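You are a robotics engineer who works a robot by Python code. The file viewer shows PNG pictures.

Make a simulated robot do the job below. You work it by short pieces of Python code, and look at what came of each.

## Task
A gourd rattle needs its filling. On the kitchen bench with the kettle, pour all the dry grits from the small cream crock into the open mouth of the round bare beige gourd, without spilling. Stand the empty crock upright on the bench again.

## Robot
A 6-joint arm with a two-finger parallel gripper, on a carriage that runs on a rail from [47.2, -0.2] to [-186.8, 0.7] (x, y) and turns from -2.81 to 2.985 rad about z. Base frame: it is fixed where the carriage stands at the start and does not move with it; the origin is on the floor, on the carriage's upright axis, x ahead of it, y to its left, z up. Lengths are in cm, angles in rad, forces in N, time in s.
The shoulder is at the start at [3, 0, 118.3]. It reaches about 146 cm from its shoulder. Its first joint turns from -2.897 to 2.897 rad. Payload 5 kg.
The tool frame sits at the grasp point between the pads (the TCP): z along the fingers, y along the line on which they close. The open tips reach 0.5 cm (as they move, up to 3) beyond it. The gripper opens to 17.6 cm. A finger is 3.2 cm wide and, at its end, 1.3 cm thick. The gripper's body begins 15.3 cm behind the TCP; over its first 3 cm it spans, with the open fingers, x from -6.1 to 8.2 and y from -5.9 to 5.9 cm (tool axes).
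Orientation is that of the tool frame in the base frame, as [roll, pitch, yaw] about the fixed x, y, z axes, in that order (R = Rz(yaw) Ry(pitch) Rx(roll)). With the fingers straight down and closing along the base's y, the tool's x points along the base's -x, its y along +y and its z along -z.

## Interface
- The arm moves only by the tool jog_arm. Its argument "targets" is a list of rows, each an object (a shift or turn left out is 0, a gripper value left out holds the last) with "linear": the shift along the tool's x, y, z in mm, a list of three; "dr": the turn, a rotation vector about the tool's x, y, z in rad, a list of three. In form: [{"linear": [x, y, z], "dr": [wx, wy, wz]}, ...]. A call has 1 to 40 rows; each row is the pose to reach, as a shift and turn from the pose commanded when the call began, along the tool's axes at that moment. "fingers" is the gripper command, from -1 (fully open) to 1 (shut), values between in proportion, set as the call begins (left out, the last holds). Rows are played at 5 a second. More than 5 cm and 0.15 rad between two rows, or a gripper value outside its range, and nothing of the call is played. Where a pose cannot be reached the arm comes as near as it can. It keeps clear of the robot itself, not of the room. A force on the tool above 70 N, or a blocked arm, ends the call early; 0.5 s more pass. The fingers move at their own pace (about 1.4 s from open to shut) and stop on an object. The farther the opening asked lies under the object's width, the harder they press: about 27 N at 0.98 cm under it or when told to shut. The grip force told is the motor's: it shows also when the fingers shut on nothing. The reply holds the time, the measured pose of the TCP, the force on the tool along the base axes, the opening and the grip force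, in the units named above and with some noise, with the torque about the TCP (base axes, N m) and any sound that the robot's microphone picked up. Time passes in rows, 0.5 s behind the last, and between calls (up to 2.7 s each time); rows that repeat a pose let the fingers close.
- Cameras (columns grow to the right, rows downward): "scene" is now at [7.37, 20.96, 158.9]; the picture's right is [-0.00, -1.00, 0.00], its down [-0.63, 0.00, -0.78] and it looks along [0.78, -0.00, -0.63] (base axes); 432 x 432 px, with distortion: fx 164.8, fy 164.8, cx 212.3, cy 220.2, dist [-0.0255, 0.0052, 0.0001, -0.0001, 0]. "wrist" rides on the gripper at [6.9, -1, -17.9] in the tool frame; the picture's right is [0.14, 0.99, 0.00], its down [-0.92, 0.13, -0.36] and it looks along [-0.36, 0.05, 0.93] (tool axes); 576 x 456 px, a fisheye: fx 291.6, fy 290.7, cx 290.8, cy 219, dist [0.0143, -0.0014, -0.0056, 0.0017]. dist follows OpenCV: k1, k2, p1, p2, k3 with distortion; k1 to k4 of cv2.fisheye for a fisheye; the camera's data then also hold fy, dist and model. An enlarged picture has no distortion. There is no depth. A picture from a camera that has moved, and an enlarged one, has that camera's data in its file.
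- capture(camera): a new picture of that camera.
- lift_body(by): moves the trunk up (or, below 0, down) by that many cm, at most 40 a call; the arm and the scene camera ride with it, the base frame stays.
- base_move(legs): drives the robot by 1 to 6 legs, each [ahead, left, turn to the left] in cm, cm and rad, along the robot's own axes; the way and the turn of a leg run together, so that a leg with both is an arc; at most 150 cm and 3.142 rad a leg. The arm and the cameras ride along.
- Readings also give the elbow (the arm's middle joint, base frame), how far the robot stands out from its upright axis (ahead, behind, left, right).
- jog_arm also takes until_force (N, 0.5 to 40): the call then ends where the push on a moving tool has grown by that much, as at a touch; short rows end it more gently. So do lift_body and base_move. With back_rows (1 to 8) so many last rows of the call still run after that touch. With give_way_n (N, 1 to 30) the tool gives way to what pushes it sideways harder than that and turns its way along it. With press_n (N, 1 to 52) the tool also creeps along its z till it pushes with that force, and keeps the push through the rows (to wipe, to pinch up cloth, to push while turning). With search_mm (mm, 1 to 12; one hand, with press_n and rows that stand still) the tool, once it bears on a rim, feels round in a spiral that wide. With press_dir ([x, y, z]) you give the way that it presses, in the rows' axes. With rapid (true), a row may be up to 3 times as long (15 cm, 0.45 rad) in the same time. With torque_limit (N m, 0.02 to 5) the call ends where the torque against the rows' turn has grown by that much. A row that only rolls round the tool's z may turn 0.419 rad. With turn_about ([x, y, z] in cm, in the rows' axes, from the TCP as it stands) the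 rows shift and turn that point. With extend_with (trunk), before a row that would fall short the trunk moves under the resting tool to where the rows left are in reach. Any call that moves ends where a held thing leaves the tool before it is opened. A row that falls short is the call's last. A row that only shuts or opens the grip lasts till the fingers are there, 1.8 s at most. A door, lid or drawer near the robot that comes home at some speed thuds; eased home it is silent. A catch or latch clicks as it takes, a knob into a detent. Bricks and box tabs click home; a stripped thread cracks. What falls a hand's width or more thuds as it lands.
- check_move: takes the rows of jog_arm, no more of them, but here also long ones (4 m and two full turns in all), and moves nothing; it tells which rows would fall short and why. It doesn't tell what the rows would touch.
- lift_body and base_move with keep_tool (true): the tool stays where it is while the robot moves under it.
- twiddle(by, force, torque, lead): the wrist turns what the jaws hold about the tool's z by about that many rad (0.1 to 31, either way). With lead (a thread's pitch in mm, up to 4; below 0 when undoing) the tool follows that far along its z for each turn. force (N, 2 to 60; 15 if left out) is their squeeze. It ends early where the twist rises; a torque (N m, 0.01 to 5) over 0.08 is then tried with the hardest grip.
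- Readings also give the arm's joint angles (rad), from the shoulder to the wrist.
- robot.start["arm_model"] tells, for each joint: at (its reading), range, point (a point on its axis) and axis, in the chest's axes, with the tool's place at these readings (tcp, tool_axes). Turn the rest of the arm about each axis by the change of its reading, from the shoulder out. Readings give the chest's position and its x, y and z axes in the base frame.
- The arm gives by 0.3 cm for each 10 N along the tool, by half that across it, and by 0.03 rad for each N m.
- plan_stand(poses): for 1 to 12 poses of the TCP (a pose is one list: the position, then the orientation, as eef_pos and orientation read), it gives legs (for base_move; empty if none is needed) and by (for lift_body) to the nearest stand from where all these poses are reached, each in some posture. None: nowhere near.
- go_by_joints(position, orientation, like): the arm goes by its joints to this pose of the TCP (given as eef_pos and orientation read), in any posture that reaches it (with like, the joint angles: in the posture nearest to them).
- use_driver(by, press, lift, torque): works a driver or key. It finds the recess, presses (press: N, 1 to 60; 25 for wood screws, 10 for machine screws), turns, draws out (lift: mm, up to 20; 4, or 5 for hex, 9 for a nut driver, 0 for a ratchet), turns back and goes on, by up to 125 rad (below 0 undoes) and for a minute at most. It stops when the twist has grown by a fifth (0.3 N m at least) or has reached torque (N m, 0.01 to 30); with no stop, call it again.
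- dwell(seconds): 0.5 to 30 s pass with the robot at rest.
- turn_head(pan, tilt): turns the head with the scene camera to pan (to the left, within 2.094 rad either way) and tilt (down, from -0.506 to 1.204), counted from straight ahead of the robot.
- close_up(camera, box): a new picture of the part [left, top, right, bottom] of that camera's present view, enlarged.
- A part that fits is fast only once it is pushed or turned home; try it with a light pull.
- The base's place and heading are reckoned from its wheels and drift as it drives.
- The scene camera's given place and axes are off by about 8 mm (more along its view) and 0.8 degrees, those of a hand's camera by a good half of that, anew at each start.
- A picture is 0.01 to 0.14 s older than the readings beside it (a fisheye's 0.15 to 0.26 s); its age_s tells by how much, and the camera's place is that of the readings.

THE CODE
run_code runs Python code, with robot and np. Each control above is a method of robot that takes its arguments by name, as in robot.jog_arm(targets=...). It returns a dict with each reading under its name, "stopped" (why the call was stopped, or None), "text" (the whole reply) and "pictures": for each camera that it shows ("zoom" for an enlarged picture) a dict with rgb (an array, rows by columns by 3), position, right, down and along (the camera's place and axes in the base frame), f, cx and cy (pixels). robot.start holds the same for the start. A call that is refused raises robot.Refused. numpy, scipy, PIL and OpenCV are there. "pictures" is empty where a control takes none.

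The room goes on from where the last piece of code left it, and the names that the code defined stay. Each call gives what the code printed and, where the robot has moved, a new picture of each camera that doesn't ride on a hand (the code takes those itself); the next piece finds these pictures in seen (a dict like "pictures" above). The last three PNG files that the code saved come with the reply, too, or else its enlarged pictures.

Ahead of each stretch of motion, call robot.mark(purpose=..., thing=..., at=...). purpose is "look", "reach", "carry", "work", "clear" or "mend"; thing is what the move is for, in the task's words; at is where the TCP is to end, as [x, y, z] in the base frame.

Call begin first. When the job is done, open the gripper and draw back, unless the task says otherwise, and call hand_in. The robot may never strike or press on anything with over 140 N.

Request:
begin()

```text
The code runs in /workdir/runs/start0.
time_s: 0.0
eef_pos: [66.14, 52.91, 125.71]
orientation: [-3.141, 0.001, 3.14]
ft_force: [0.1, 0.3, -0.1]
moment: [-0.03, 0.04, 0.02]
width: 17.56
grasp_force: 0.1
joint angles: [-0.696, 0.532, 0.0, 1.41, 0.0, 1.199, 0.696]
elbow: [31.16, 23.75, 172.18]
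trunk travel left (down, up): [-15.0, 20.0]
robot x, y, heading: [0.02, -0.03, 0.001]
stands out: [72.8, 209.8, 64.8, 24.7]
chest position: [-0.12, 0.03, 118.38]
chest axes: [[1.0, 0.0, 0.0], [0.0, 1.0, 0.0], [0.0, 0.0, 1.0]]
head pan, tilt: [-0.003, 0.682]
at 0 s; pictures: scene
```

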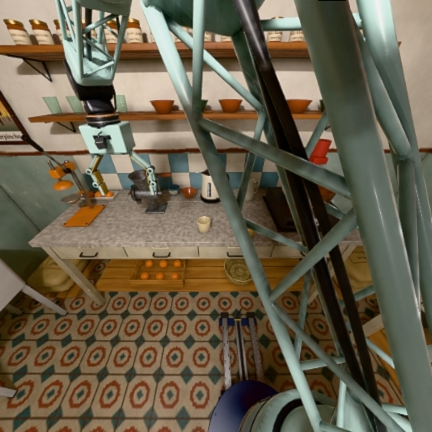

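```python
import json
from PIL import Image
print({k:v for k,v in robot.start.items() if k not in('pictures',)})
def show(p,name,scale=1):
    im=Image.fromarray(p['rgb'])
    if scale!=1: im=im.resize((int(im.width*scale),int(im.height*scale)),Image.LANCZOS)
    im.save(name)
def meta(p): return {k:v for k,v in p.items() if k!='rgb'}
r=robot.close_up(camera='scene',box=[130,140,274,284]); z1=r['pictures']['zoom']; show(z1,'z1.png'); print(meta(z1), z1['rgb'].shape)
r=robot.capture(camera='wrist'); w0=r['pictures']['wrist']; show(w0,'w0.png',1.5); print(meta(w0))
r=robot.capture(camera='scene'); s0=r['pictures']['scene']; show(s0,'s0.png',2.3); print(meta(s0))
```

```text
{'stopped': None, 'text': 'time_s: 0.0\neef_pos: [66.14, 52.91, 125.71]\norientation: [-3.141, 0.001, 3.14]\nft_force: [0.1, 0.3, -0.1]\nmoment: [-0.03, 0.04, 0.02]\nwidth: 17.56\ngrasp_force: 0.1\njoint angles: [-0.696, 0.532, 0.0, 1.41, 0.0, 1.199, 0.696]\nelbow: [31.16, 23.75, 172.18]\ntrunk travel left (down, up): [-15.0, 20.0]\nrobot x, y, heading: [0.02, -0.03, 0.001]\nstands out: [72.8, 209.8, 64.8, 24.7]\nchest position: [-0.12, 0.03, 118.38]\nchest axes: [[1.0, 0.0, 0.0], [0.0, 1.0, 0.0], [0.0, 0.0, 1.0]]\nhead pan, tilt: [-0.003, 0.682]', 'time_s': 0.0, 'eef_pos': [66.14, 52.91, 125.71], 'orientation': [-3.141, 0.001, 3.14], 'ft_force': [0.1, 0.3, -0.1], 'moment': [-0.03, 0.04, 0.02], 'width': 17.56, 'grasp_force': 0.1, 'joint angles': [-0.696, 0.532, 0.0, 1.41, 0.0, 1.199, 0.696], 'elbow': [31.16, 23.75, 172.18], 'trunk travel left (down, up)': [-15.0, 20.0], 'robot x, y, heading': [0.02, -0.03, 0.001], 'stands out': [72.8, 209.8, 64.8, 24.7], 'chest position': [-0.12, 0.03, 118.38], 'chest axes': [[1.0, 0.0, 0.0], [0.0, 1.0, 0.0], [0.0, 0.0, 1.0]], 'head pan, tilt': [-0.003, 0.682], 'arm_model':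 {'at': [-0.69708, 0.5325, 0.0, 1.4104, 0.0, 1.19887, 0.69708], 'range': [[-2.86234, 2.86234], [-1.46608, 2.05949], [0.0, 0.0], [0.03491, 2.56563], [-2.86234, 2.86234], [-2.00713, 2.00713], [-3.00197, 3.00197]], 'point': [[3.0, 0.0, -17.8], [3.0, 0.0, 0.0], [10.59, 6.35, 16.79], [31.26, 23.66, 53.68], [43.26, 33.72, 52.4], [66.11, 52.85, 40.77], [66.11, 52.85, 33.77]], 'axis': [[0.0, 0.0, -1.0], [-0.642, 0.7667, 0.0], [0.0, 0.0, 0.0], [-0.642, 0.7667, 0.0], [0.7142, 0.5981, -0.3635], [-0.642, 0.7667, 0.0], [-0.0001, 0.0, -1.0]], 'slides': [False, False, False, False, False, False, False], 'tcp': [66.11, 52.85, 7.47], 'tool_axes': [[-1.0, -0.0001, 0.0001], [-0.0001, 1.0, 0.0], [-0.0001, 0.0, -1.0]]}}
{'position': array([  7.37,  20.96, 158.9 ]), 'right': array([-0.0038, -1.    ,  0.    ]), 'down': array([-0.6306,  0.0024, -0.7761]), 'along': array([ 0.7761, -0.0029, -0.6306]), 'f': 489.1, 'cx': 247.0, 'cy': 240.7, 'age_s': 0.027} (432, 432, 3)
{'position': array([ 59.12,  51.88, 143.64]), 'right': array([-0.1368,  0.9906, -0.0011]), 'down': array([0.9231, 0.1279, 0.3627]), 'along': array([ 0.3594,  0.0486, -0.932 ]), 'f': 291.6, 'cx': 290.8, 'cy': 219.0, 'fy': 290.7, 'dist': array([ 0.0143, -0.0014, -0.0056,  0.0017]), 'model': 'fisheye', 'age_s': 0.229}
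{'position': array([  7.37,  20.96, 158.9 ]), 'right': array([-0.0038, -1.    ,  0.    ]), 'down': array([-0.6306,  0.0024, -0.7761]), 'along': array([ 0.7761, -0.0029, -0.6306]), 'f': 164.8, 'cx': 212.3, 'cy': 220.2, 'fy': 164.8, 'dist': array([-0.0255,  0.0052,  0.0001, -0.0001,  0.    ]), 'model': 'radial', 'age_s': 0.027}
at 0 s; pictures: z1.png, w0.png, s0.png
```

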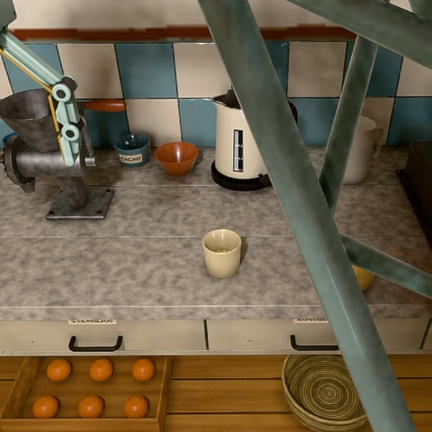

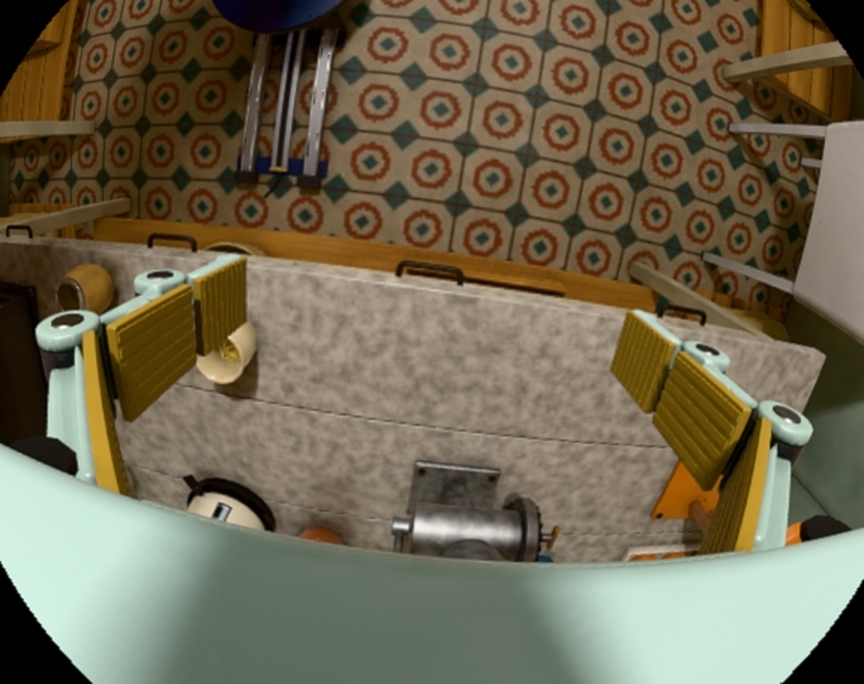

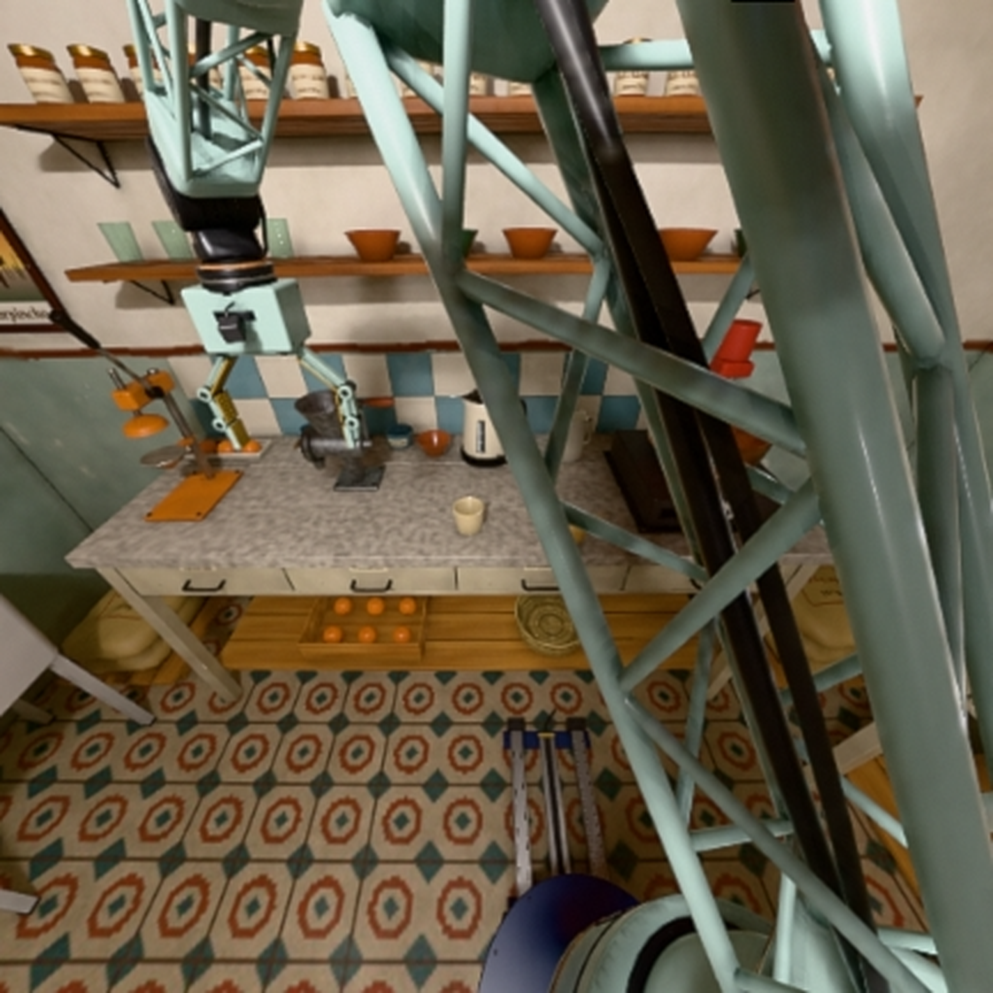

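```python
r=robot.close_up(camera='scene',box=[185,195,265,275]); z2=r['pictures']['zoom']; show(z2,'z2.png',2); print(meta(z2), z2['rgb'].shape)
r=robot.close_up(camera='wrist',box=[10,150,110,250]); z3=r['pictures']['zoom']; show(z3,'z3.png',1.5); print(meta(z3), z3['rgb'].shape)
r=robot.close_up(camera='wrist',box=[100,180,200,280]); z4=r['pictures']['zoom']; show(z4,'z4.png',1.5); print(meta(z4), z4['rgb'].shape)
```

```text
{'position': array([  7.37,  20.96, 158.9 ]), 'right': array([-0.0038, -1.    ,  0.    ]), 'down': array([-0.6306,  0.0024, -0.7761]), 'along': array([ 0.7761, -0.0029, -0.6306]), 'f': 885.1, 'cx': 147.2, 'cy': 135.8, 'age_s': 0.027} (432, 432, 3)
{'position': array([ 59.12,  51.88, 143.64]), 'right': array([-0.1368,  0.9906, -0.0011]), 'down': array([0.9231, 0.1279, 0.3627]), 'along': array([ 0.3594,  0.0486, -0.932 ]), 'f': 771.5, 'cx': 1123.9, 'cy': 365.7, 'age_s': 0.229} (576, 576, 3)
{'position': array([ 59.12,  51.88, 143.64]), 'right': array([-0.1368,  0.9906, -0.0011]), 'down': array([0.9231, 0.1279, 0.3627]), 'along': array([ 0.3594,  0.0486, -0.932 ]), 'f': 1271.5, 'cx': 984.8, 'cy': 229.8, 'age_s': 0.229} (576, 576, 3)
at 0 s; pictures: z2.png, z3.png, z4.png
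```

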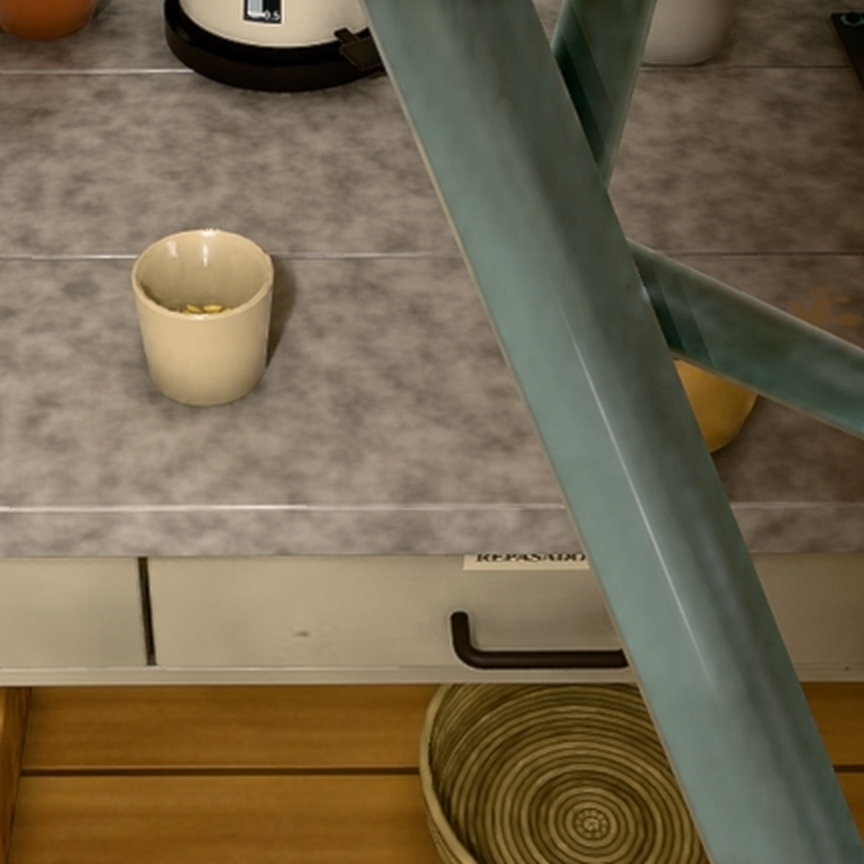

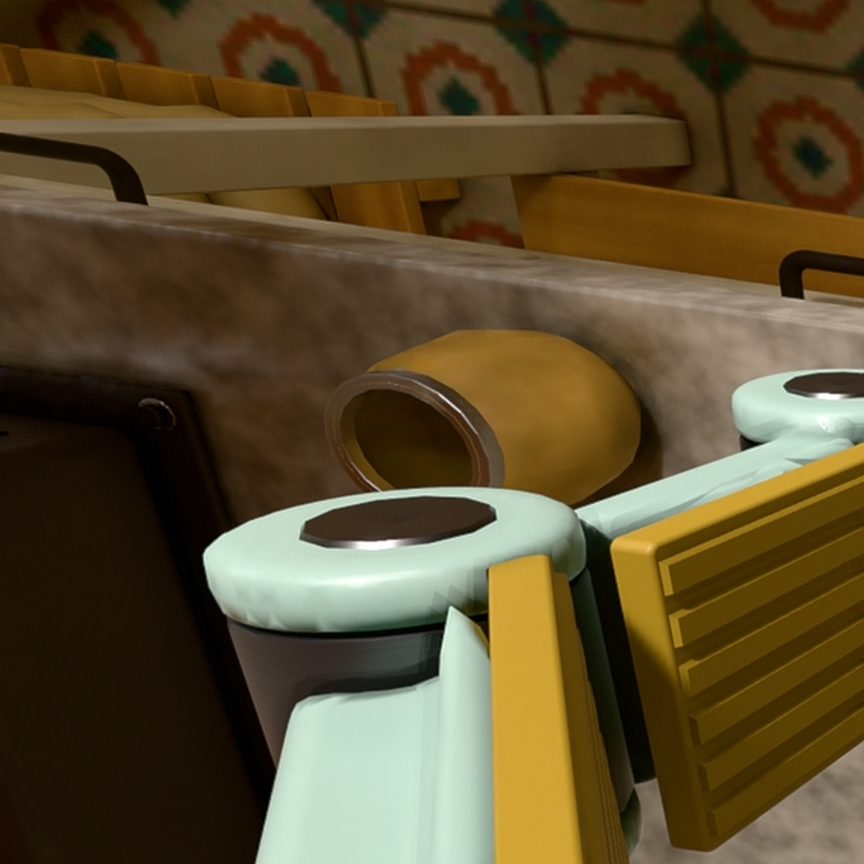

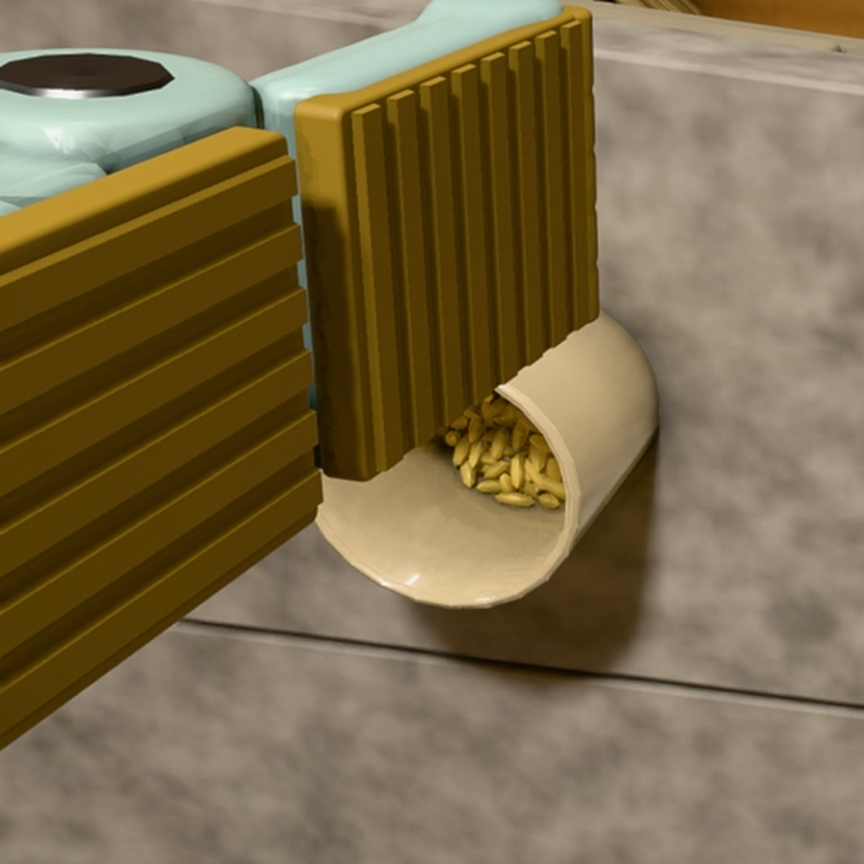

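```python
r=robot.close_up(camera='scene',box=[220,130,380,290]); z5=r['pictures']['zoom']; show(z5,'z5.png',2); print(meta(z5))
r=robot.close_up(camera='scene',box=[20,130,180,290]); z6=r['pictures']['zoom']; show(z6,'z6.png',2); print(meta(z6))
r=robot.close_up(camera='scene',box=[184,204,224,244]); z7=r['pictures']['zoom']; show(z7,'z7.png',2); print(meta(z7))
def ray(p,u,v):
    if p.get('model')=='fisheye':
        import cv2
        K=np.array([[p['f'],0,p['cx']],[0,p['fy'],p['cy']],[0,0,1.]])
        x,y=cv2.fisheye.undistortPoints(np.array([[[u,v]]],float),K,np.array(p['dist'],float))[0,0]
    elif p.get('model')=='radial':
        import cv2
        K=np.array([[p['f'],0,p['cx']],[0,p['fy'],p['cy']],[0,0,1.]])
        x,y=cv2.undistortPoints(np.array([[[u,v]]],float),K,np.array(p['dist'],float))[0,0]
    else:
        x=(u-p['cx'])/p['f']; y=(v-p['cy'])/p['f']
    d=x*np.array(p['right'])+y*np.array(p['down'])+np.array(p['along'])
    return np.array(p['position'],float), d/np.linalg.norm(d)
def tri(rays):
    A=np.zeros((3,3));b=np.zeros(3)
    for o,d in rays:
        M=np.eye(3)-np.outer(d,d);A+=M;b+=M@o
    x=np.linalg.solve(A,b)
    return x,[float(np.linalg.norm(np.cross(x-o,d))) for o,d in rays]
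def onz(p,u,v,z):
    o,d=ray(p,u,v); return o+d*(z-o[2])/d[2]
def proj(p,X):
    X=np.atleast_2d(X)-np.array(p['position'])
    c=np.stack([X@np.array(p['right']),X@np.array(p['down']),X@np.array(p['along'])],1)
    if p.get('model')=='fisheye':
        r=np.hypot(c[:,0],c[:,1]); th=np.arctan2(r,c[:,2]); k=p['dist']
        td=th*(1+k[0]*th**2+k[1]*th**4+k[2]*th**6+k[3]*th**8)
        return np.stack([p['f']*td*c[:,0]/r+p['cx'],p['fy']*td*c[:,1]/r+p['cy']],1)
    x=c[:,0]/c[:,2];y=c[:,1]/c[:,2]
    if p.get('model')=='radial':
        k=p['dist'];r2=x*x+y*y;s=1+k[0]*r2+k[1]*r2*r2
        x=x*s;y=y*s
    return np.stack([p['f']*x+p['cx'],p['f']*y+p['cy']],1)
# crock rim centre: scene z2 (203,274)/2 ; wrist z4 (443,490)/1.5
print(tri([ray(z2,203/2,274/2),ray(z4,443/1.5,490/1.5)]))
```

```text
{'position': array([  7.37,  20.96, 158.9 ]), 'right': array([-0.0038, -1.    ,  0.    ]), 'down': array([-0.6306,  0.0024, -0.7761]), 'along': array([ 0.7761, -0.0029, -0.6306]), 'f': 432.9, 'cx': -20.3, 'cy': 243.7, 'age_s': 0.027}
{'position': array([  7.37,  20.96, 158.9 ]), 'right': array([-0.0038, -1.    ,  0.    ]), 'down': array([-0.6306,  0.0024, -0.7761]), 'along': array([ 0.7761, -0.0029, -0.6306]), 'f': 430.1, 'cx': 516.3, 'cy': 243.5, 'age_s': 0.027}
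{'position': array([  7.37,  20.96, 158.9 ]), 'right': array([-0.0038, -1.    ,  0.    ]), 'down': array([-0.6306,  0.0024, -0.7761]), 'along': array([ 0.7761, -0.0029, -0.6306]), 'f': 1777.7, 'cx': 305.6, 'cy': 174.8, 'age_s': 0.027}
(array([86.46456003, 25.90131593, 94.52166835]), [0.047799177595846384, 0.047799177595855176])
at 0 s; pictures: z5.png, z6.png, z7.png
```

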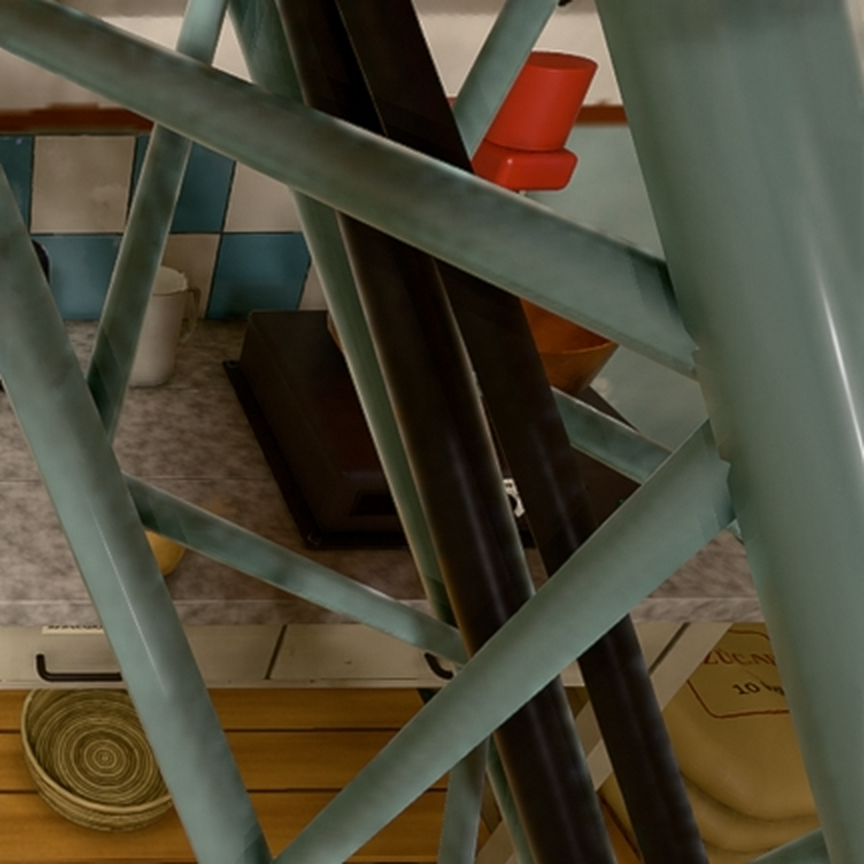

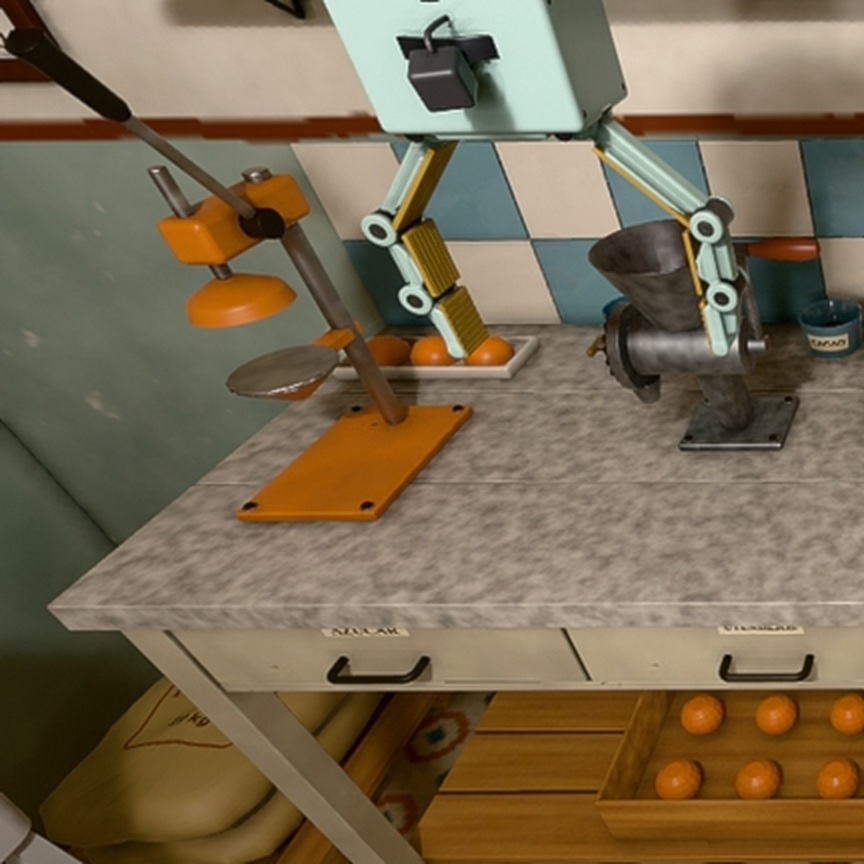

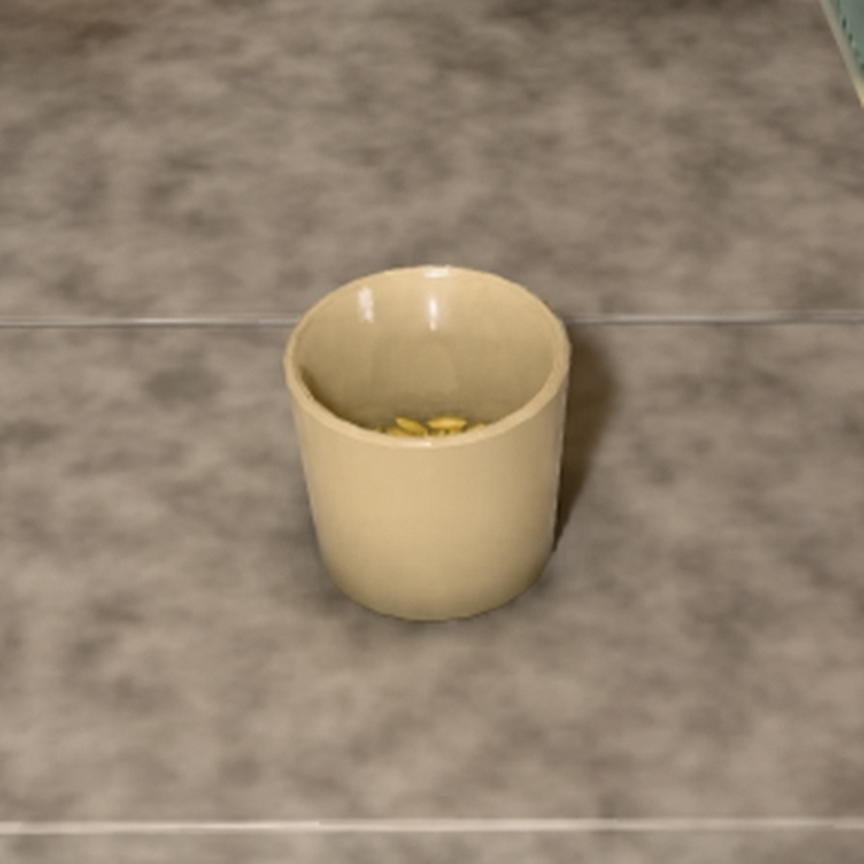

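```python
r=robot.close_up(camera='wrist',box=[260,290,350,380]); z8=r['pictures']['zoom']; show(z8,'z8.png',1.5); print(meta(z8))
r=robot.close_up(camera='scene',box=[138,190,178,230]); z9=r['pictures']['zoom']; show(z9,'z9.png',2); print(meta(z9))
r=robot.close_up(camera='wrist',box=[25,165,90,230]); z10=r['pictures']['zoom']; show(z10,'z10.png',1.5); print(meta(z10))
```

```text
{'position': array([ 59.12,  51.88, 143.64]), 'right': array([-0.1368,  0.9906, -0.0011]), 'down': array([0.9231, 0.1279, 0.3627]), 'along': array([ 0.3594,  0.0486, -0.932 ]), 'f': 1534.8, 'cx': 202.4, 'cy': -382.8, 'age_s': 0.229}
{'position': array([  7.37,  20.96, 158.9 ]), 'right': array([-0.0038, -1.    ,  0.    ]), 'down': array([-0.6306,  0.0024, -0.7761]), 'along': array([ 0.7761, -0.0029, -0.6306]), 'f': 1762.9, 'cx': 799.5, 'cy': 325.5, 'age_s': 0.027}
{'position': array([ 59.12,  51.88, 143.64]), 'right': array([-0.1368,  0.9906, -0.0011]), 'down': array([0.9231, 0.1279, 0.3627]), 'along': array([ 0.3594,  0.0486, -0.932 ]), 'f': 1209.4, 'cx': 1563.5, 'cy': 415.3, 'age_s': 0.229}
at 0 s; pictures: z8.png, z9.png, z10.png
```

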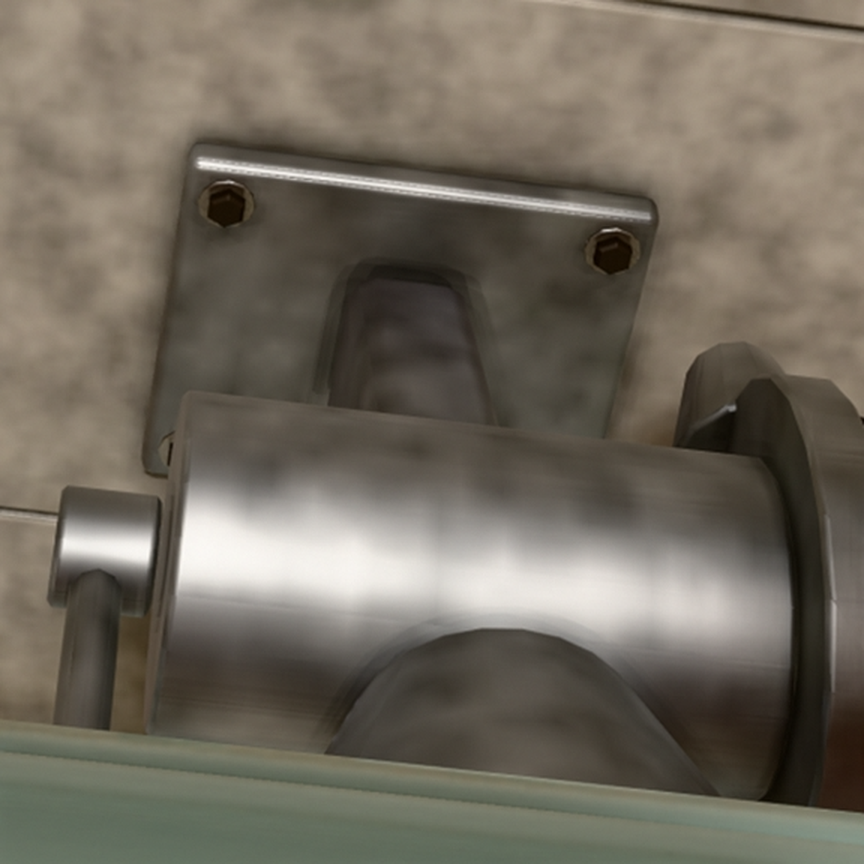

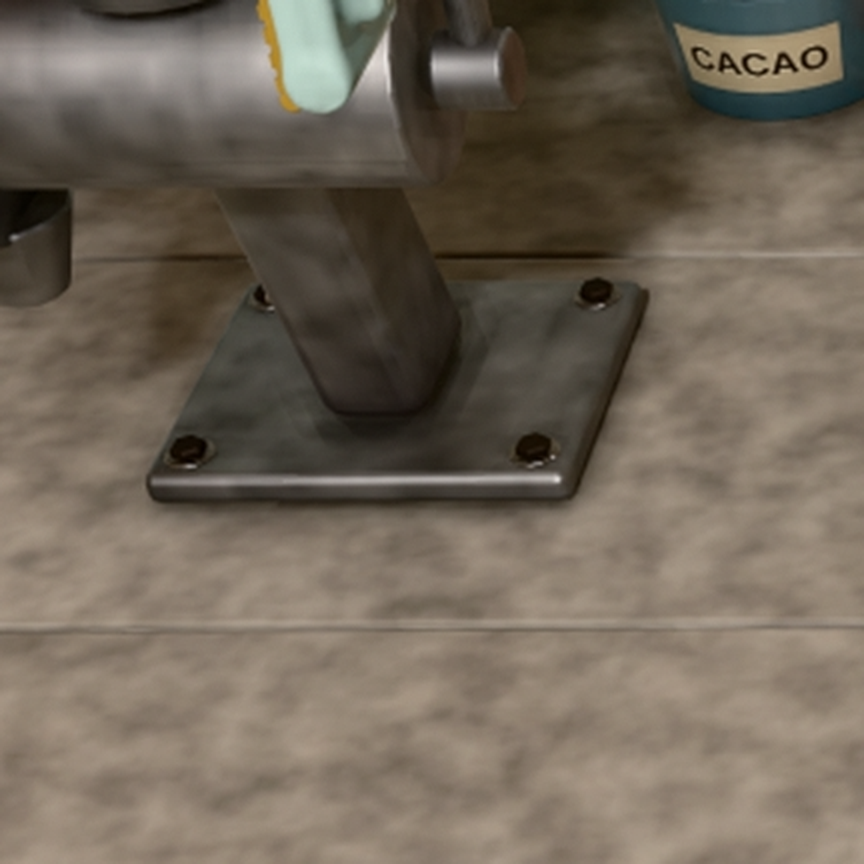

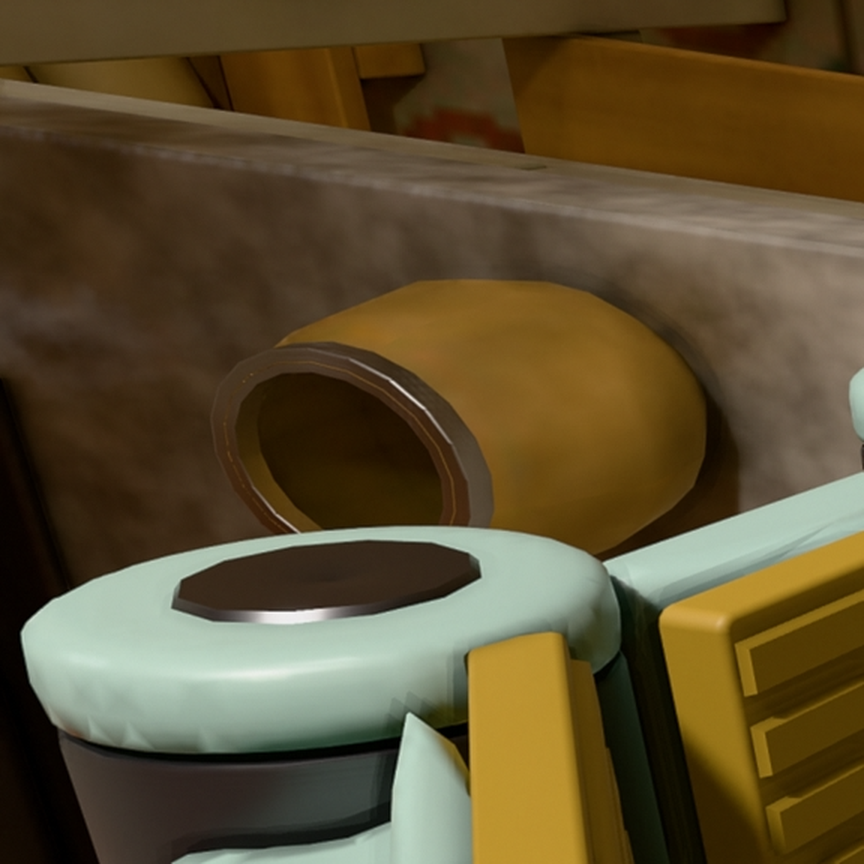

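```python
print('bolt R',tri([ray(z8,226/1.5,204/1.5),ray(z9,534/2,446/2)]))
print('bolt L',tri([ray(z8,613/1.5,251/1.5),ray(z9,188/2,449/2)]))
print('corner R',tri([ray(z8,192/1.5,143/1.5),ray(z9,573/2,498/2)]))
print('corner L',tri([ray(z8,657/1.5,199/1.5),ray(z9,150/2,501/2)]))
for zb in (85,85.5,86,86.5,87):
    print(zb,'front edge scene',onz(z7,432/2,826/2,zb).round(2),'wrist',onz(z4,700/1.5,72/1.5,zb).round(2),onz(z10,600/1.5,215/1.5,zb).round(2),
      'seam scene',onz(z7,100/2,323/2,zb).round(2),'wrist',onz(z4,700/1.5,690/1.5,zb).round(2), 'crock base front',onz(z7,436/2,621/2,zb).round(2))
for z in (94,94.5,95):
    print(z,[onz(z7,u/2,v/2,z).round(2) for u,v in [(284,360),(571,352),(430,265),(428,447)]])
for z in (95,96,97,98,99,100):
    pts=np.array([onz(z10,u/1.5,v/1.5,z) for u,v in [(232,430),(237,398),(262,372),(300,360),(340,366),(380,388),(420,425),(445,470),(453,510),(240,468),(262,503),(290,530)]])
    A=np.c_[2*pts[:,:2],np.ones(len(pts))]; s=np.linalg.lstsq(A,(pts[:,:2]**2).sum(1),rcond=None)[0]
    print(z,s[:2].round(2),np.sqrt(s[2]+s[0]**2+s[1]**2).round(2))
print([onz(z2,u/2,v/2,90).round(2) for u,v in [(757,395),(712,452)]])
```

```text
bolt R (array([103.64864825,  56.00208708,  89.9385479 ]), [0.3581819224638633, 0.35818192246386826])
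bolt L (array([103.9303659 ,  67.55103431,  89.67838159]), [0.5041583158143276, 0.504158315814336])
corner R (array([103.01089354,  54.86448455,  88.24222212]), [0.35992641101921563, 0.3599264110192192])
corner L (array([103.23366133,  68.99415816,  88.02493426]), [0.5338706220978556, 0.5338706220978553])
85 front edge scene [76.96 25.77 85.  ] wrist [76.   29.62 85.  ] [75.53 -2.17 85.  ] seam scene [99.79 37.62 85.  ] wrist [98.55 29.4  85.  ] crock base front [85.37 25.95 85.  ]
85.5 front edge scene [76.49 25.74 85.5 ] wrist [75.86 29.81 85.5 ] [75.39 -1.7  85.5 ] seam scene [99.16 37.51 85.5 ] wrist [98.22 29.59 85.5 ] crock base front [84.85 25.91 85.5 ]
86 front edge scene [76.02 25.71 86.  ] wrist [75.72 30.   86.  ] [75.25 -1.24 86.  ] seam scene [98.54 37.4  86.  ] wrist [97.88 29.79 86.  ] crock base front [84.32 25.88 86.  ]
86.5 front edge scene [75.55 25.67 86.5 ] wrist [75.57 30.19 86.5 ] [75.11 -0.78 86.5 ] seam scene [97.91 37.28 86.5 ] wrist [97.54 29.98 86.5 ] crock base front [83.79 25.85 86.5 ]
87 front edge scene [75.08 25.64 87.  ] wrist [75.43 30.38 87.  ] [74.97 -0.32 87.  ] seam scene [97.29 37.17 87.  ] wrist [97.21 30.17 87.  ] crock base front [83.26 25.81 87.  ]
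94 [array([86.8, 30.1, 94. ]), array([87.14, 21.82, 94.  ]), array([91.27, 26.05, 94.  ]), array([82.94, 25.81, 94.  ])]
94.5 [array([86.19, 30.03, 94.5 ]), array([86.52, 21.82, 94.5 ]), array([90.62, 26.01, 94.5 ]), array([82.36, 25.77, 94.5 ])]
95 [array([85.58, 29.96, 95.  ]), array([85.91, 21.81, 95.  ]), array([89.97, 25.97, 95.  ]), array([81.77, 25.73, 95.  ])]
95 [80.84 -1.51] 2.89
96 [80.39 -0.42] 2.83
97 [79.95  0.68] 2.77
98 [79.5   1.78] 2.71
99 [79.05  2.88] 2.66
100 [78.61  3.97] 2.6
[array([80.94, -5.61, 90.  ]), array([76.39, -2.2 , 90.  ])]
at 0 s; pictures: none, as the robot has not moved
```

```python
from scipy.spatial.transform import Rotation as Rot, Slerp
from scipy.optimize import least_squares
AM=robot.start['arm_model']; CH=np.array([-0.12,0.03,118.38])
def fk(q,allpts=False):
    T=np.eye(4);pts=[]
    for i in range(7):
        a=np.array(AM['axis'][i]);p=np.array(AM['point'][i])
        pts.append(T[:3,:3]@p+T[:3,3]+CH)
        if np.linalg.norm(a)<.5: continue
        R=Rot.from_rotvec(a/np.linalg.norm(a)*(q[i]-AM['at'][i])).as_matrix()
        M=np.eye(4);M[:3,:3]=R;M[:3,3]=p-R@p;T=T@M
    P=T[:3,:3]@np.array(AM['tcp'])+T[:3,3]+CH; R=T[:3,:3]@np.array(AM['tool_axes']).T
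    return (P,R,pts) if allpts else (P,R)
def ik(P,R,q0):
    idx=[0,1,3,4,5,6]
    def f(x):
        q=np.zeros(7);q[idx]=x;p,r=fk(q)
        return np.r_[p-P,30*Rot.from_matrix(r@R.T).as_rotvec()]
    s=least_squares(f,np.array(q0)[idx]);q=np.zeros(7);q[idx]=s.x
    return q,np.linalg.norm(s.fun)
def toolR(head,pitch):
    h=np.radians(head);p=np.radians(pitch)
    E=np.array([np.cos(h),np.sin(h),0]);U=np.array([0,0,1.])
    z=np.cos(p)*E-np.sin(p)*U; x=np.sin(p)*E+np.cos(p)*U
    return np.stack([x,np.cross(z,x),z],1)
q=np.array(AM['at'])
for head in(-80,-90,-100):
    print('head',head)
    R=toolR(head,25);G=np.array([86.4,25.9,91.2])
    qq,e=ik(G-9*R[:,2],R,q+np.array([0,.3,0,0,-1,0,-1]));print(' pre',qq.round(2),round(e,3),np.round(fk(qq,1)[2][5]),np.round(fk(qq,1)[2][3]))
    qq,e=ik(G,R,qq);print(' grasp',qq.round(2),round(e,3))
    for th in (0,30,60,90,110,130,145):
        R2=toolR(head,25+th); lip=np.array([80.4,0.5,97]); lt=toolR(head,25).T@(4.1*np.array([np.cos(np.radians(head)),np.sin(np.radians(head)),0])+np.array([0,0,3.4]))
        P=lip-R2@lt; qq,e=ik(P,R2,qq); print(' ',th,P.round(1),qq.round(2),round(e,3),np.round(fk(qq,1)[2][5]),np.round(fk(qq,1)[2][3]))
# pad geometry in tool frame
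P0=np.array(robot.start['eef_pos']);R0=Rot.from_euler('xyz',robot.start['orientation']).as_matrix()
for u,v in [(592,12),(598,315),(350,105),(372,478)]:
    o,d=ray(z4,u/1.5,v/1.5);o=R0.T@(o-P0);d=R0.T@d;print((o+d*(-8.78-o[1])/d[1]).round(2))
```

```text
head -80
 pre [-0.69  1.2   0.    1.12 -0.91  1.61 -0.69] 0.0 [ 80.  64. 109.] [ 51.  40. 138.]
 grasp [-0.62  1.19  0.    1.24 -0.96  1.5  -0.63] 0.0
  0 [79.7  4.5 93.6] [-0.45  1.    0.    1.75 -1.15  1.27 -0.4 ] 0.0 [ 74.  34. 108.] [ 55.  25. 149.]
  30 [79.5  5.7 96.1] [-0.32  0.78  0.    1.81 -0.85  0.85 -0.75] 0.0 [ 76.  24. 123.] [ 49.  16. 161.]
  60 [79.5  5.4 98.9] [-0.11  0.67  0.    1.8  -0.14  0.66 -1.53] 0.0 [ 79.   8. 132.] [ 47.   5. 166.]
  90 [ 79.8   3.8 101.1] [ 0.13  0.72  0.    1.72  0.54  0.91 -2.25] 0.0 [ 82. -10. 131.] [ 49.  -6. 164.]
  110 [ 80.1   2.3 102. ] [ 0.25  0.82  0.    1.63  0.76  1.2  -2.48] 0.0 [ 84. -21. 126.] [ 52. -13. 159.]
  130 [ 80.4   0.5 102.3] [ 0.34  0.97  0.    1.53  0.91  1.5  -2.59] 0.0 [ 86. -29. 116.] [ 56. -19. 151.]
  145 [ 80.6  -0.9 102.1] [ 0.38  1.09  0.    1.45  1.01  1.72 -2.64] 0.0 [ 86. -33. 108.] [ 58. -22. 144.]
head -90
 pre [-0.66  1.3   0.    0.86 -0.83  1.8  -0.74] 0.0 [ 86.  64. 109.] [ 53.  39. 132.]
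 grasp [-0.59  1.26  0.    1.07 -0.86  1.65 -0.65] 0.0
  0 [80.4  4.6 93.6] [-0.42  1.05  0.    1.6  -1.    1.38 -0.46] 0.0 [ 80.  35. 108.] [ 56.  24. 147.]
  30 [80.4  5.8 96.1] [-0.31  0.82  0.    1.71 -0.73  0.96 -0.73] 0.0 [ 80.  25. 123.] [ 51.  15. 159.]
  60 [80.4  5.5 98.9] [-0.11  0.69  0.    1.77 -0.14  0.7  -1.36] 0.0 [ 80.   8. 132.] [ 47.   5. 166.]
  90 [ 80.4   3.9 101.1] [ 0.13  0.7   0.    1.77  0.6   0.83 -2.15] 0.0 [ 80. -10. 131.] [ 48.  -6. 165.]
  110 [ 80.4   2.3 102. ] [ 0.27  0.79  0.    1.73  0.88  1.09 -2.45] 0.0 [ 80. -21. 126.] [ 50. -13. 161.]
  130 [ 80.4   0.5 102.3] [ 0.37  0.92  0.    1.67  1.04  1.38 -2.62] 0.0 [ 80. -30. 116.] [ 54. -19. 154.]
  145 [ 80.4  -0.9 102.1] [ 0.41  1.04  0.    1.61  1.13  1.6  -2.69] 0.0 [ 80. -34. 108.] [ 56. -23. 147.]
head -100
 pre [-0.61  1.44  0.    0.51 -0.79  2.03 -0.82] 0.0 [ 93.  64. 109.] [ 56.  37. 122.]
 grasp [-0.56  1.33  0.    0.87 -0.77  1.81 -0.66] 0.0
  0 [81.1  4.5 93.6] [-0.39  1.1   0.    1.44 -0.88  1.5  -0.5 ] 0.0 [ 86.  34. 108.] [ 58.  23. 144.]
  30 [81.3  5.7 96.1] [-0.29  0.86  0.    1.6  -0.62  1.07 -0.69] 0.0 [ 85.  24. 123.] [ 53.  15. 157.]
  60 [81.3  5.4 98.9] [-0.1   0.7   0.    1.73 -0.13  0.73 -1.2 ] 0.0 [ 82.   8. 132.] [ 48.   5. 165.]
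  90 [ 81.    3.8 101.1] [ 0.13  0.68  0.    1.81  0.67  0.75 -2.05] 0.0 [ 79. -10. 131.] [ 47.  -6. 166.]
  110 [ 80.7   2.3 102. ] [ 0.28  0.75  0.    1.82  1.01  0.98 -2.44] 0.0 [ 77. -21. 126.] [ 49. -13. 163.]
  130 [ 80.4   0.5 102.3] [ 0.39  0.88  0.    1.8   1.19  1.27 -2.66] 0.0 [ 75. -29. 116.] [ 52. -20. 156.]
  145 [ 80.2  -0.9 102.1] [ 0.43  1.    0.    1.76  1.27  1.51 -2.77] 0.0 [ 74. -33. 108.] [ 55. -24. 150.]
[ 2.33 -8.78 -0.15]
[-0.71 -8.78 -0.21]
[ 2.46 -8.78 -4.25]
[-0.55 -8.78 -4.33]
at 0 s; pictures: none, as the robot has not moved
```

```python
r=robot.close_up(camera='wrist',box=[100,160,190,250]); pa=r['pictures']['zoom']; show(pa,'pa.png',2); print(meta(pa))
r=robot.close_up(camera='wrist',box=[385,195,475,285]); pb=r['pictures']['zoom']; show(pb,'pb.png',2); print(meta(pb))
r=robot.close_up(camera='scene',box=[78,140,168,230]); pc=r['pictures']['zoom']; show(pc,'pc.png',2); print(meta(pc))
```

```text
{'position': array([ 59.12,  51.88, 143.64]), 'right': array([-0.1368,  0.9906, -0.0011]), 'down': array([0.9231, 0.1279, 0.3627]), 'along': array([ 0.3594,  0.0486, -0.932 ]), 'f': 1390.8, 'cx': 1076.0, 'cy': 368.0, 'age_s': 0.229}
{'position': array([ 59.12,  51.88, 143.64]), 'right': array([-0.1368,  0.9906, -0.0011]), 'down': array([0.9231, 0.1279, 0.3627]), 'along': array([ 0.3594,  0.0486, -0.932 ]), 'f': 1415.2, 'cx': -473.8, 'cy': 166.4, 'age_s': 0.229}
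{'position': array([  7.37,  20.96, 158.9 ]), 'right': array([-0.0038, -1.    ,  0.    ]), 'down': array([-0.6306,  0.0024, -0.7761]), 'along': array([ 0.7761, -0.0029, -0.6306]), 'f': 769.2, 'cx': 639.1, 'cy': 383.5, 'age_s': 0.027}
at 0 s; pictures: pa.png, pb.png, pc.png
```

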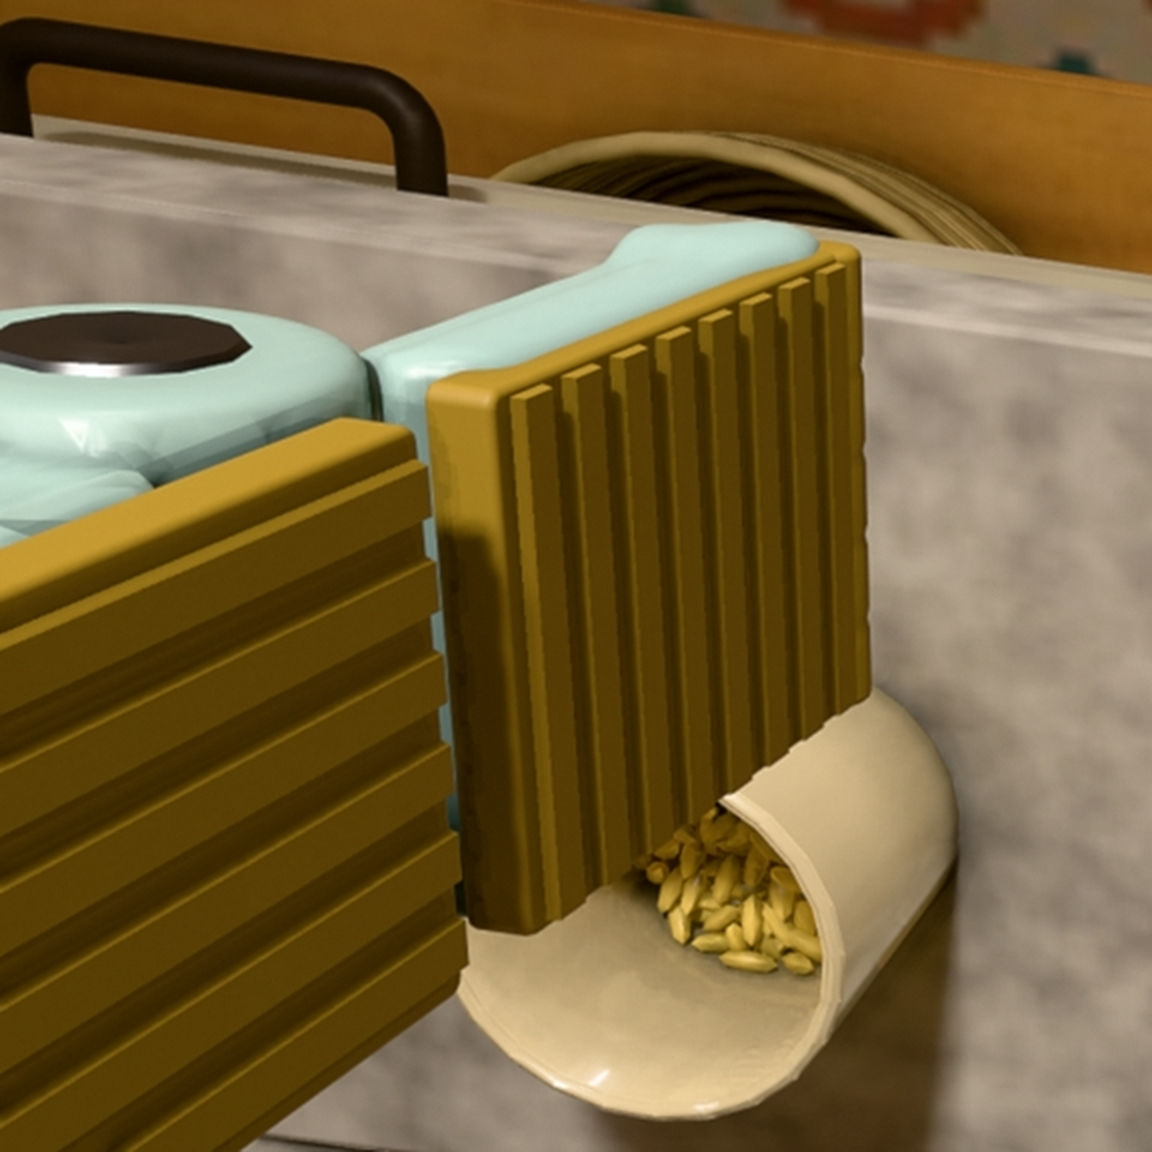

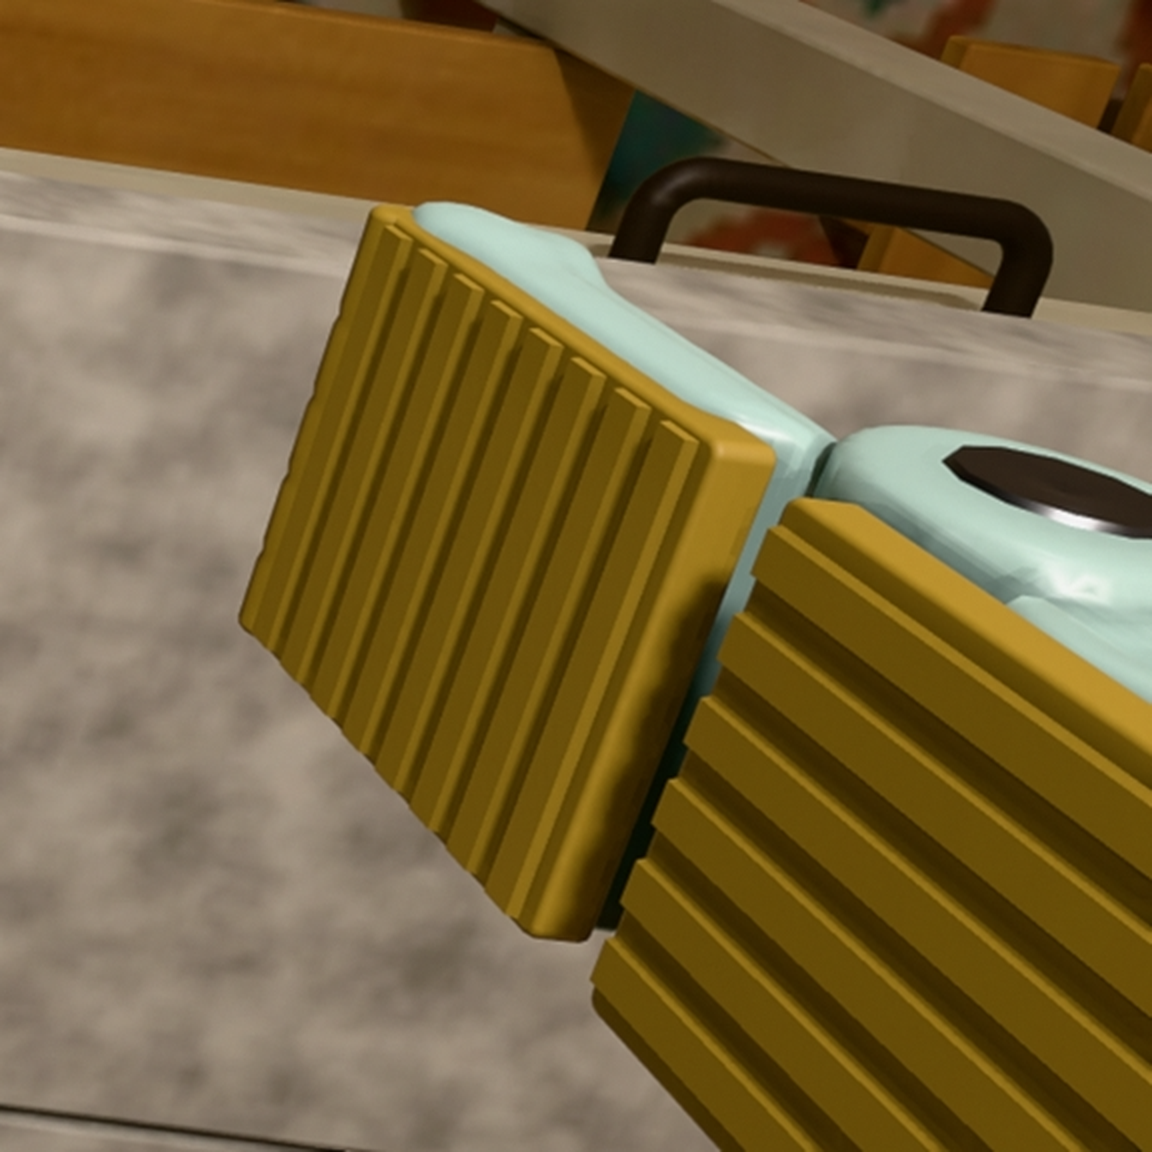

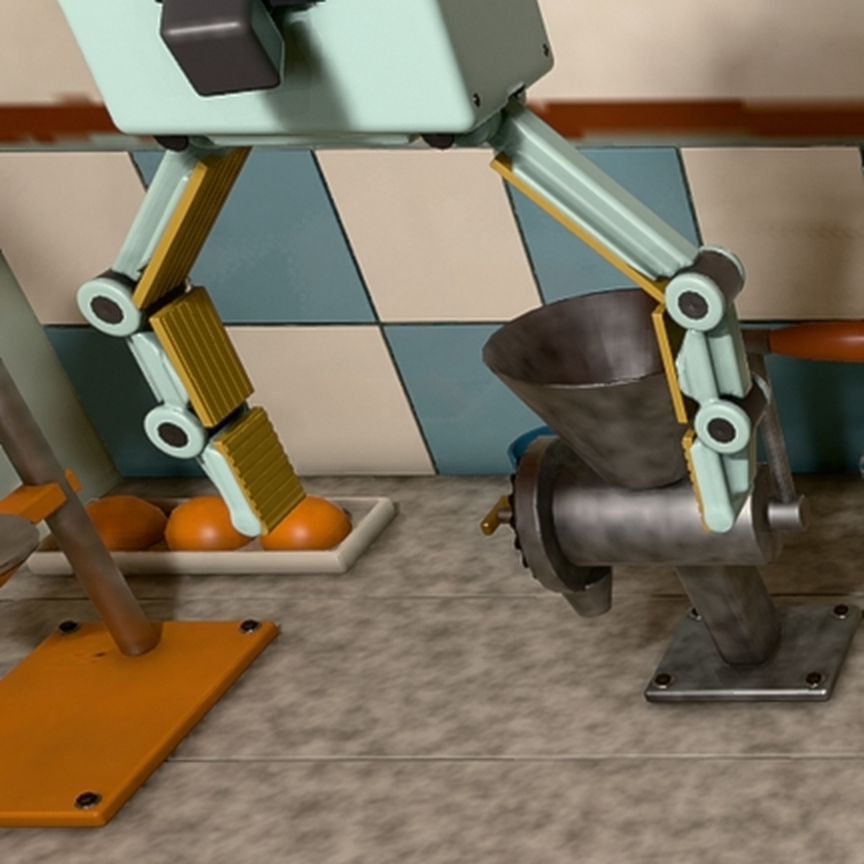

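```python
def totool(p,u,v,P,R):
    o,d=ray(p,u,v); return R.T@(o-P),R.T@d
# (picture,u,v,side,xsign,which)
obs=[(pa,858,250,-1,1,'tip'),(pa,870,696,-1,-1,'tip'),(pa,497,392,-1,1,'back'),(pa,540,932,-1,-1,'back'),
     (pb,372,210,1,1,'tip'),(pb,240,623,1,-1,'tip'),(pb,715,445,1,1,'back'),(pb,532,936,1,-1,'back'),
     (pa,552,389,-1,1,'r0'),(pa,845,266,-1,1,'r7'),(pb,665,421,1,1,'r0'),(pb,386,224,1,1,'r7')]
for p,u,v,s,xs,w in obs:
    o,d=totool(p,u/2,v/2,P0,R0); print(s,xs,w,(o+d*(s*8.8-o[1])/d[1]).round(2))
print(o)
for u,v in [(264,535),(305,497),(703,528)]:
    o,d=totool(pc,u/2,v/2,P0,R0); 
    print('scene tip on z=0.5',(o+d*(0.5-o[2])/d[2]).round(2),' on x=1.6',(o+d*(1.6-o[0])/d[0]).round(2))
```

```text
-1 1 tip [ 2.33 -8.8  -0.15]
-1 -1 tip [-0.75 -8.8  -0.16]
-1 1 back [ 2.45 -8.8  -4.31]
-1 -1 back [-0.58 -8.8  -4.3 ]
1 1 tip [2.06 8.8  0.53]
1 -1 tip [-1.13  8.8   0.5 ]
1 1 back [ 2.15  8.8  -3.73]
1 -1 back [-0.99  8.8  -3.77]
-1 1 r0 [ 2.33 -8.8  -3.81]
-1 1 r7 [ 2.26 -8.8  -0.34]
1 1 r0 [ 2.09  8.8  -3.25]
1 1 r7 [2.04 8.8  0.3 ]
[  7.00041716  -1.05180937 -17.93638918]
scene tip on z=0.5 [ 1.46 11.09  0.5 ]  on x=1.6 [ 1.6  10.99  0.42]
scene tip on z=0.5 [-1.81 10.94  0.5 ]  on x=1.6 [ 1.6   8.52 -1.4 ]
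scene tip on z=0.5 [ 0.93 -7.47  0.5 ]  on x=1.6 [ 1.6  -7.76  0.11]
at 0 s; pictures: none, as the robot has not moved
```

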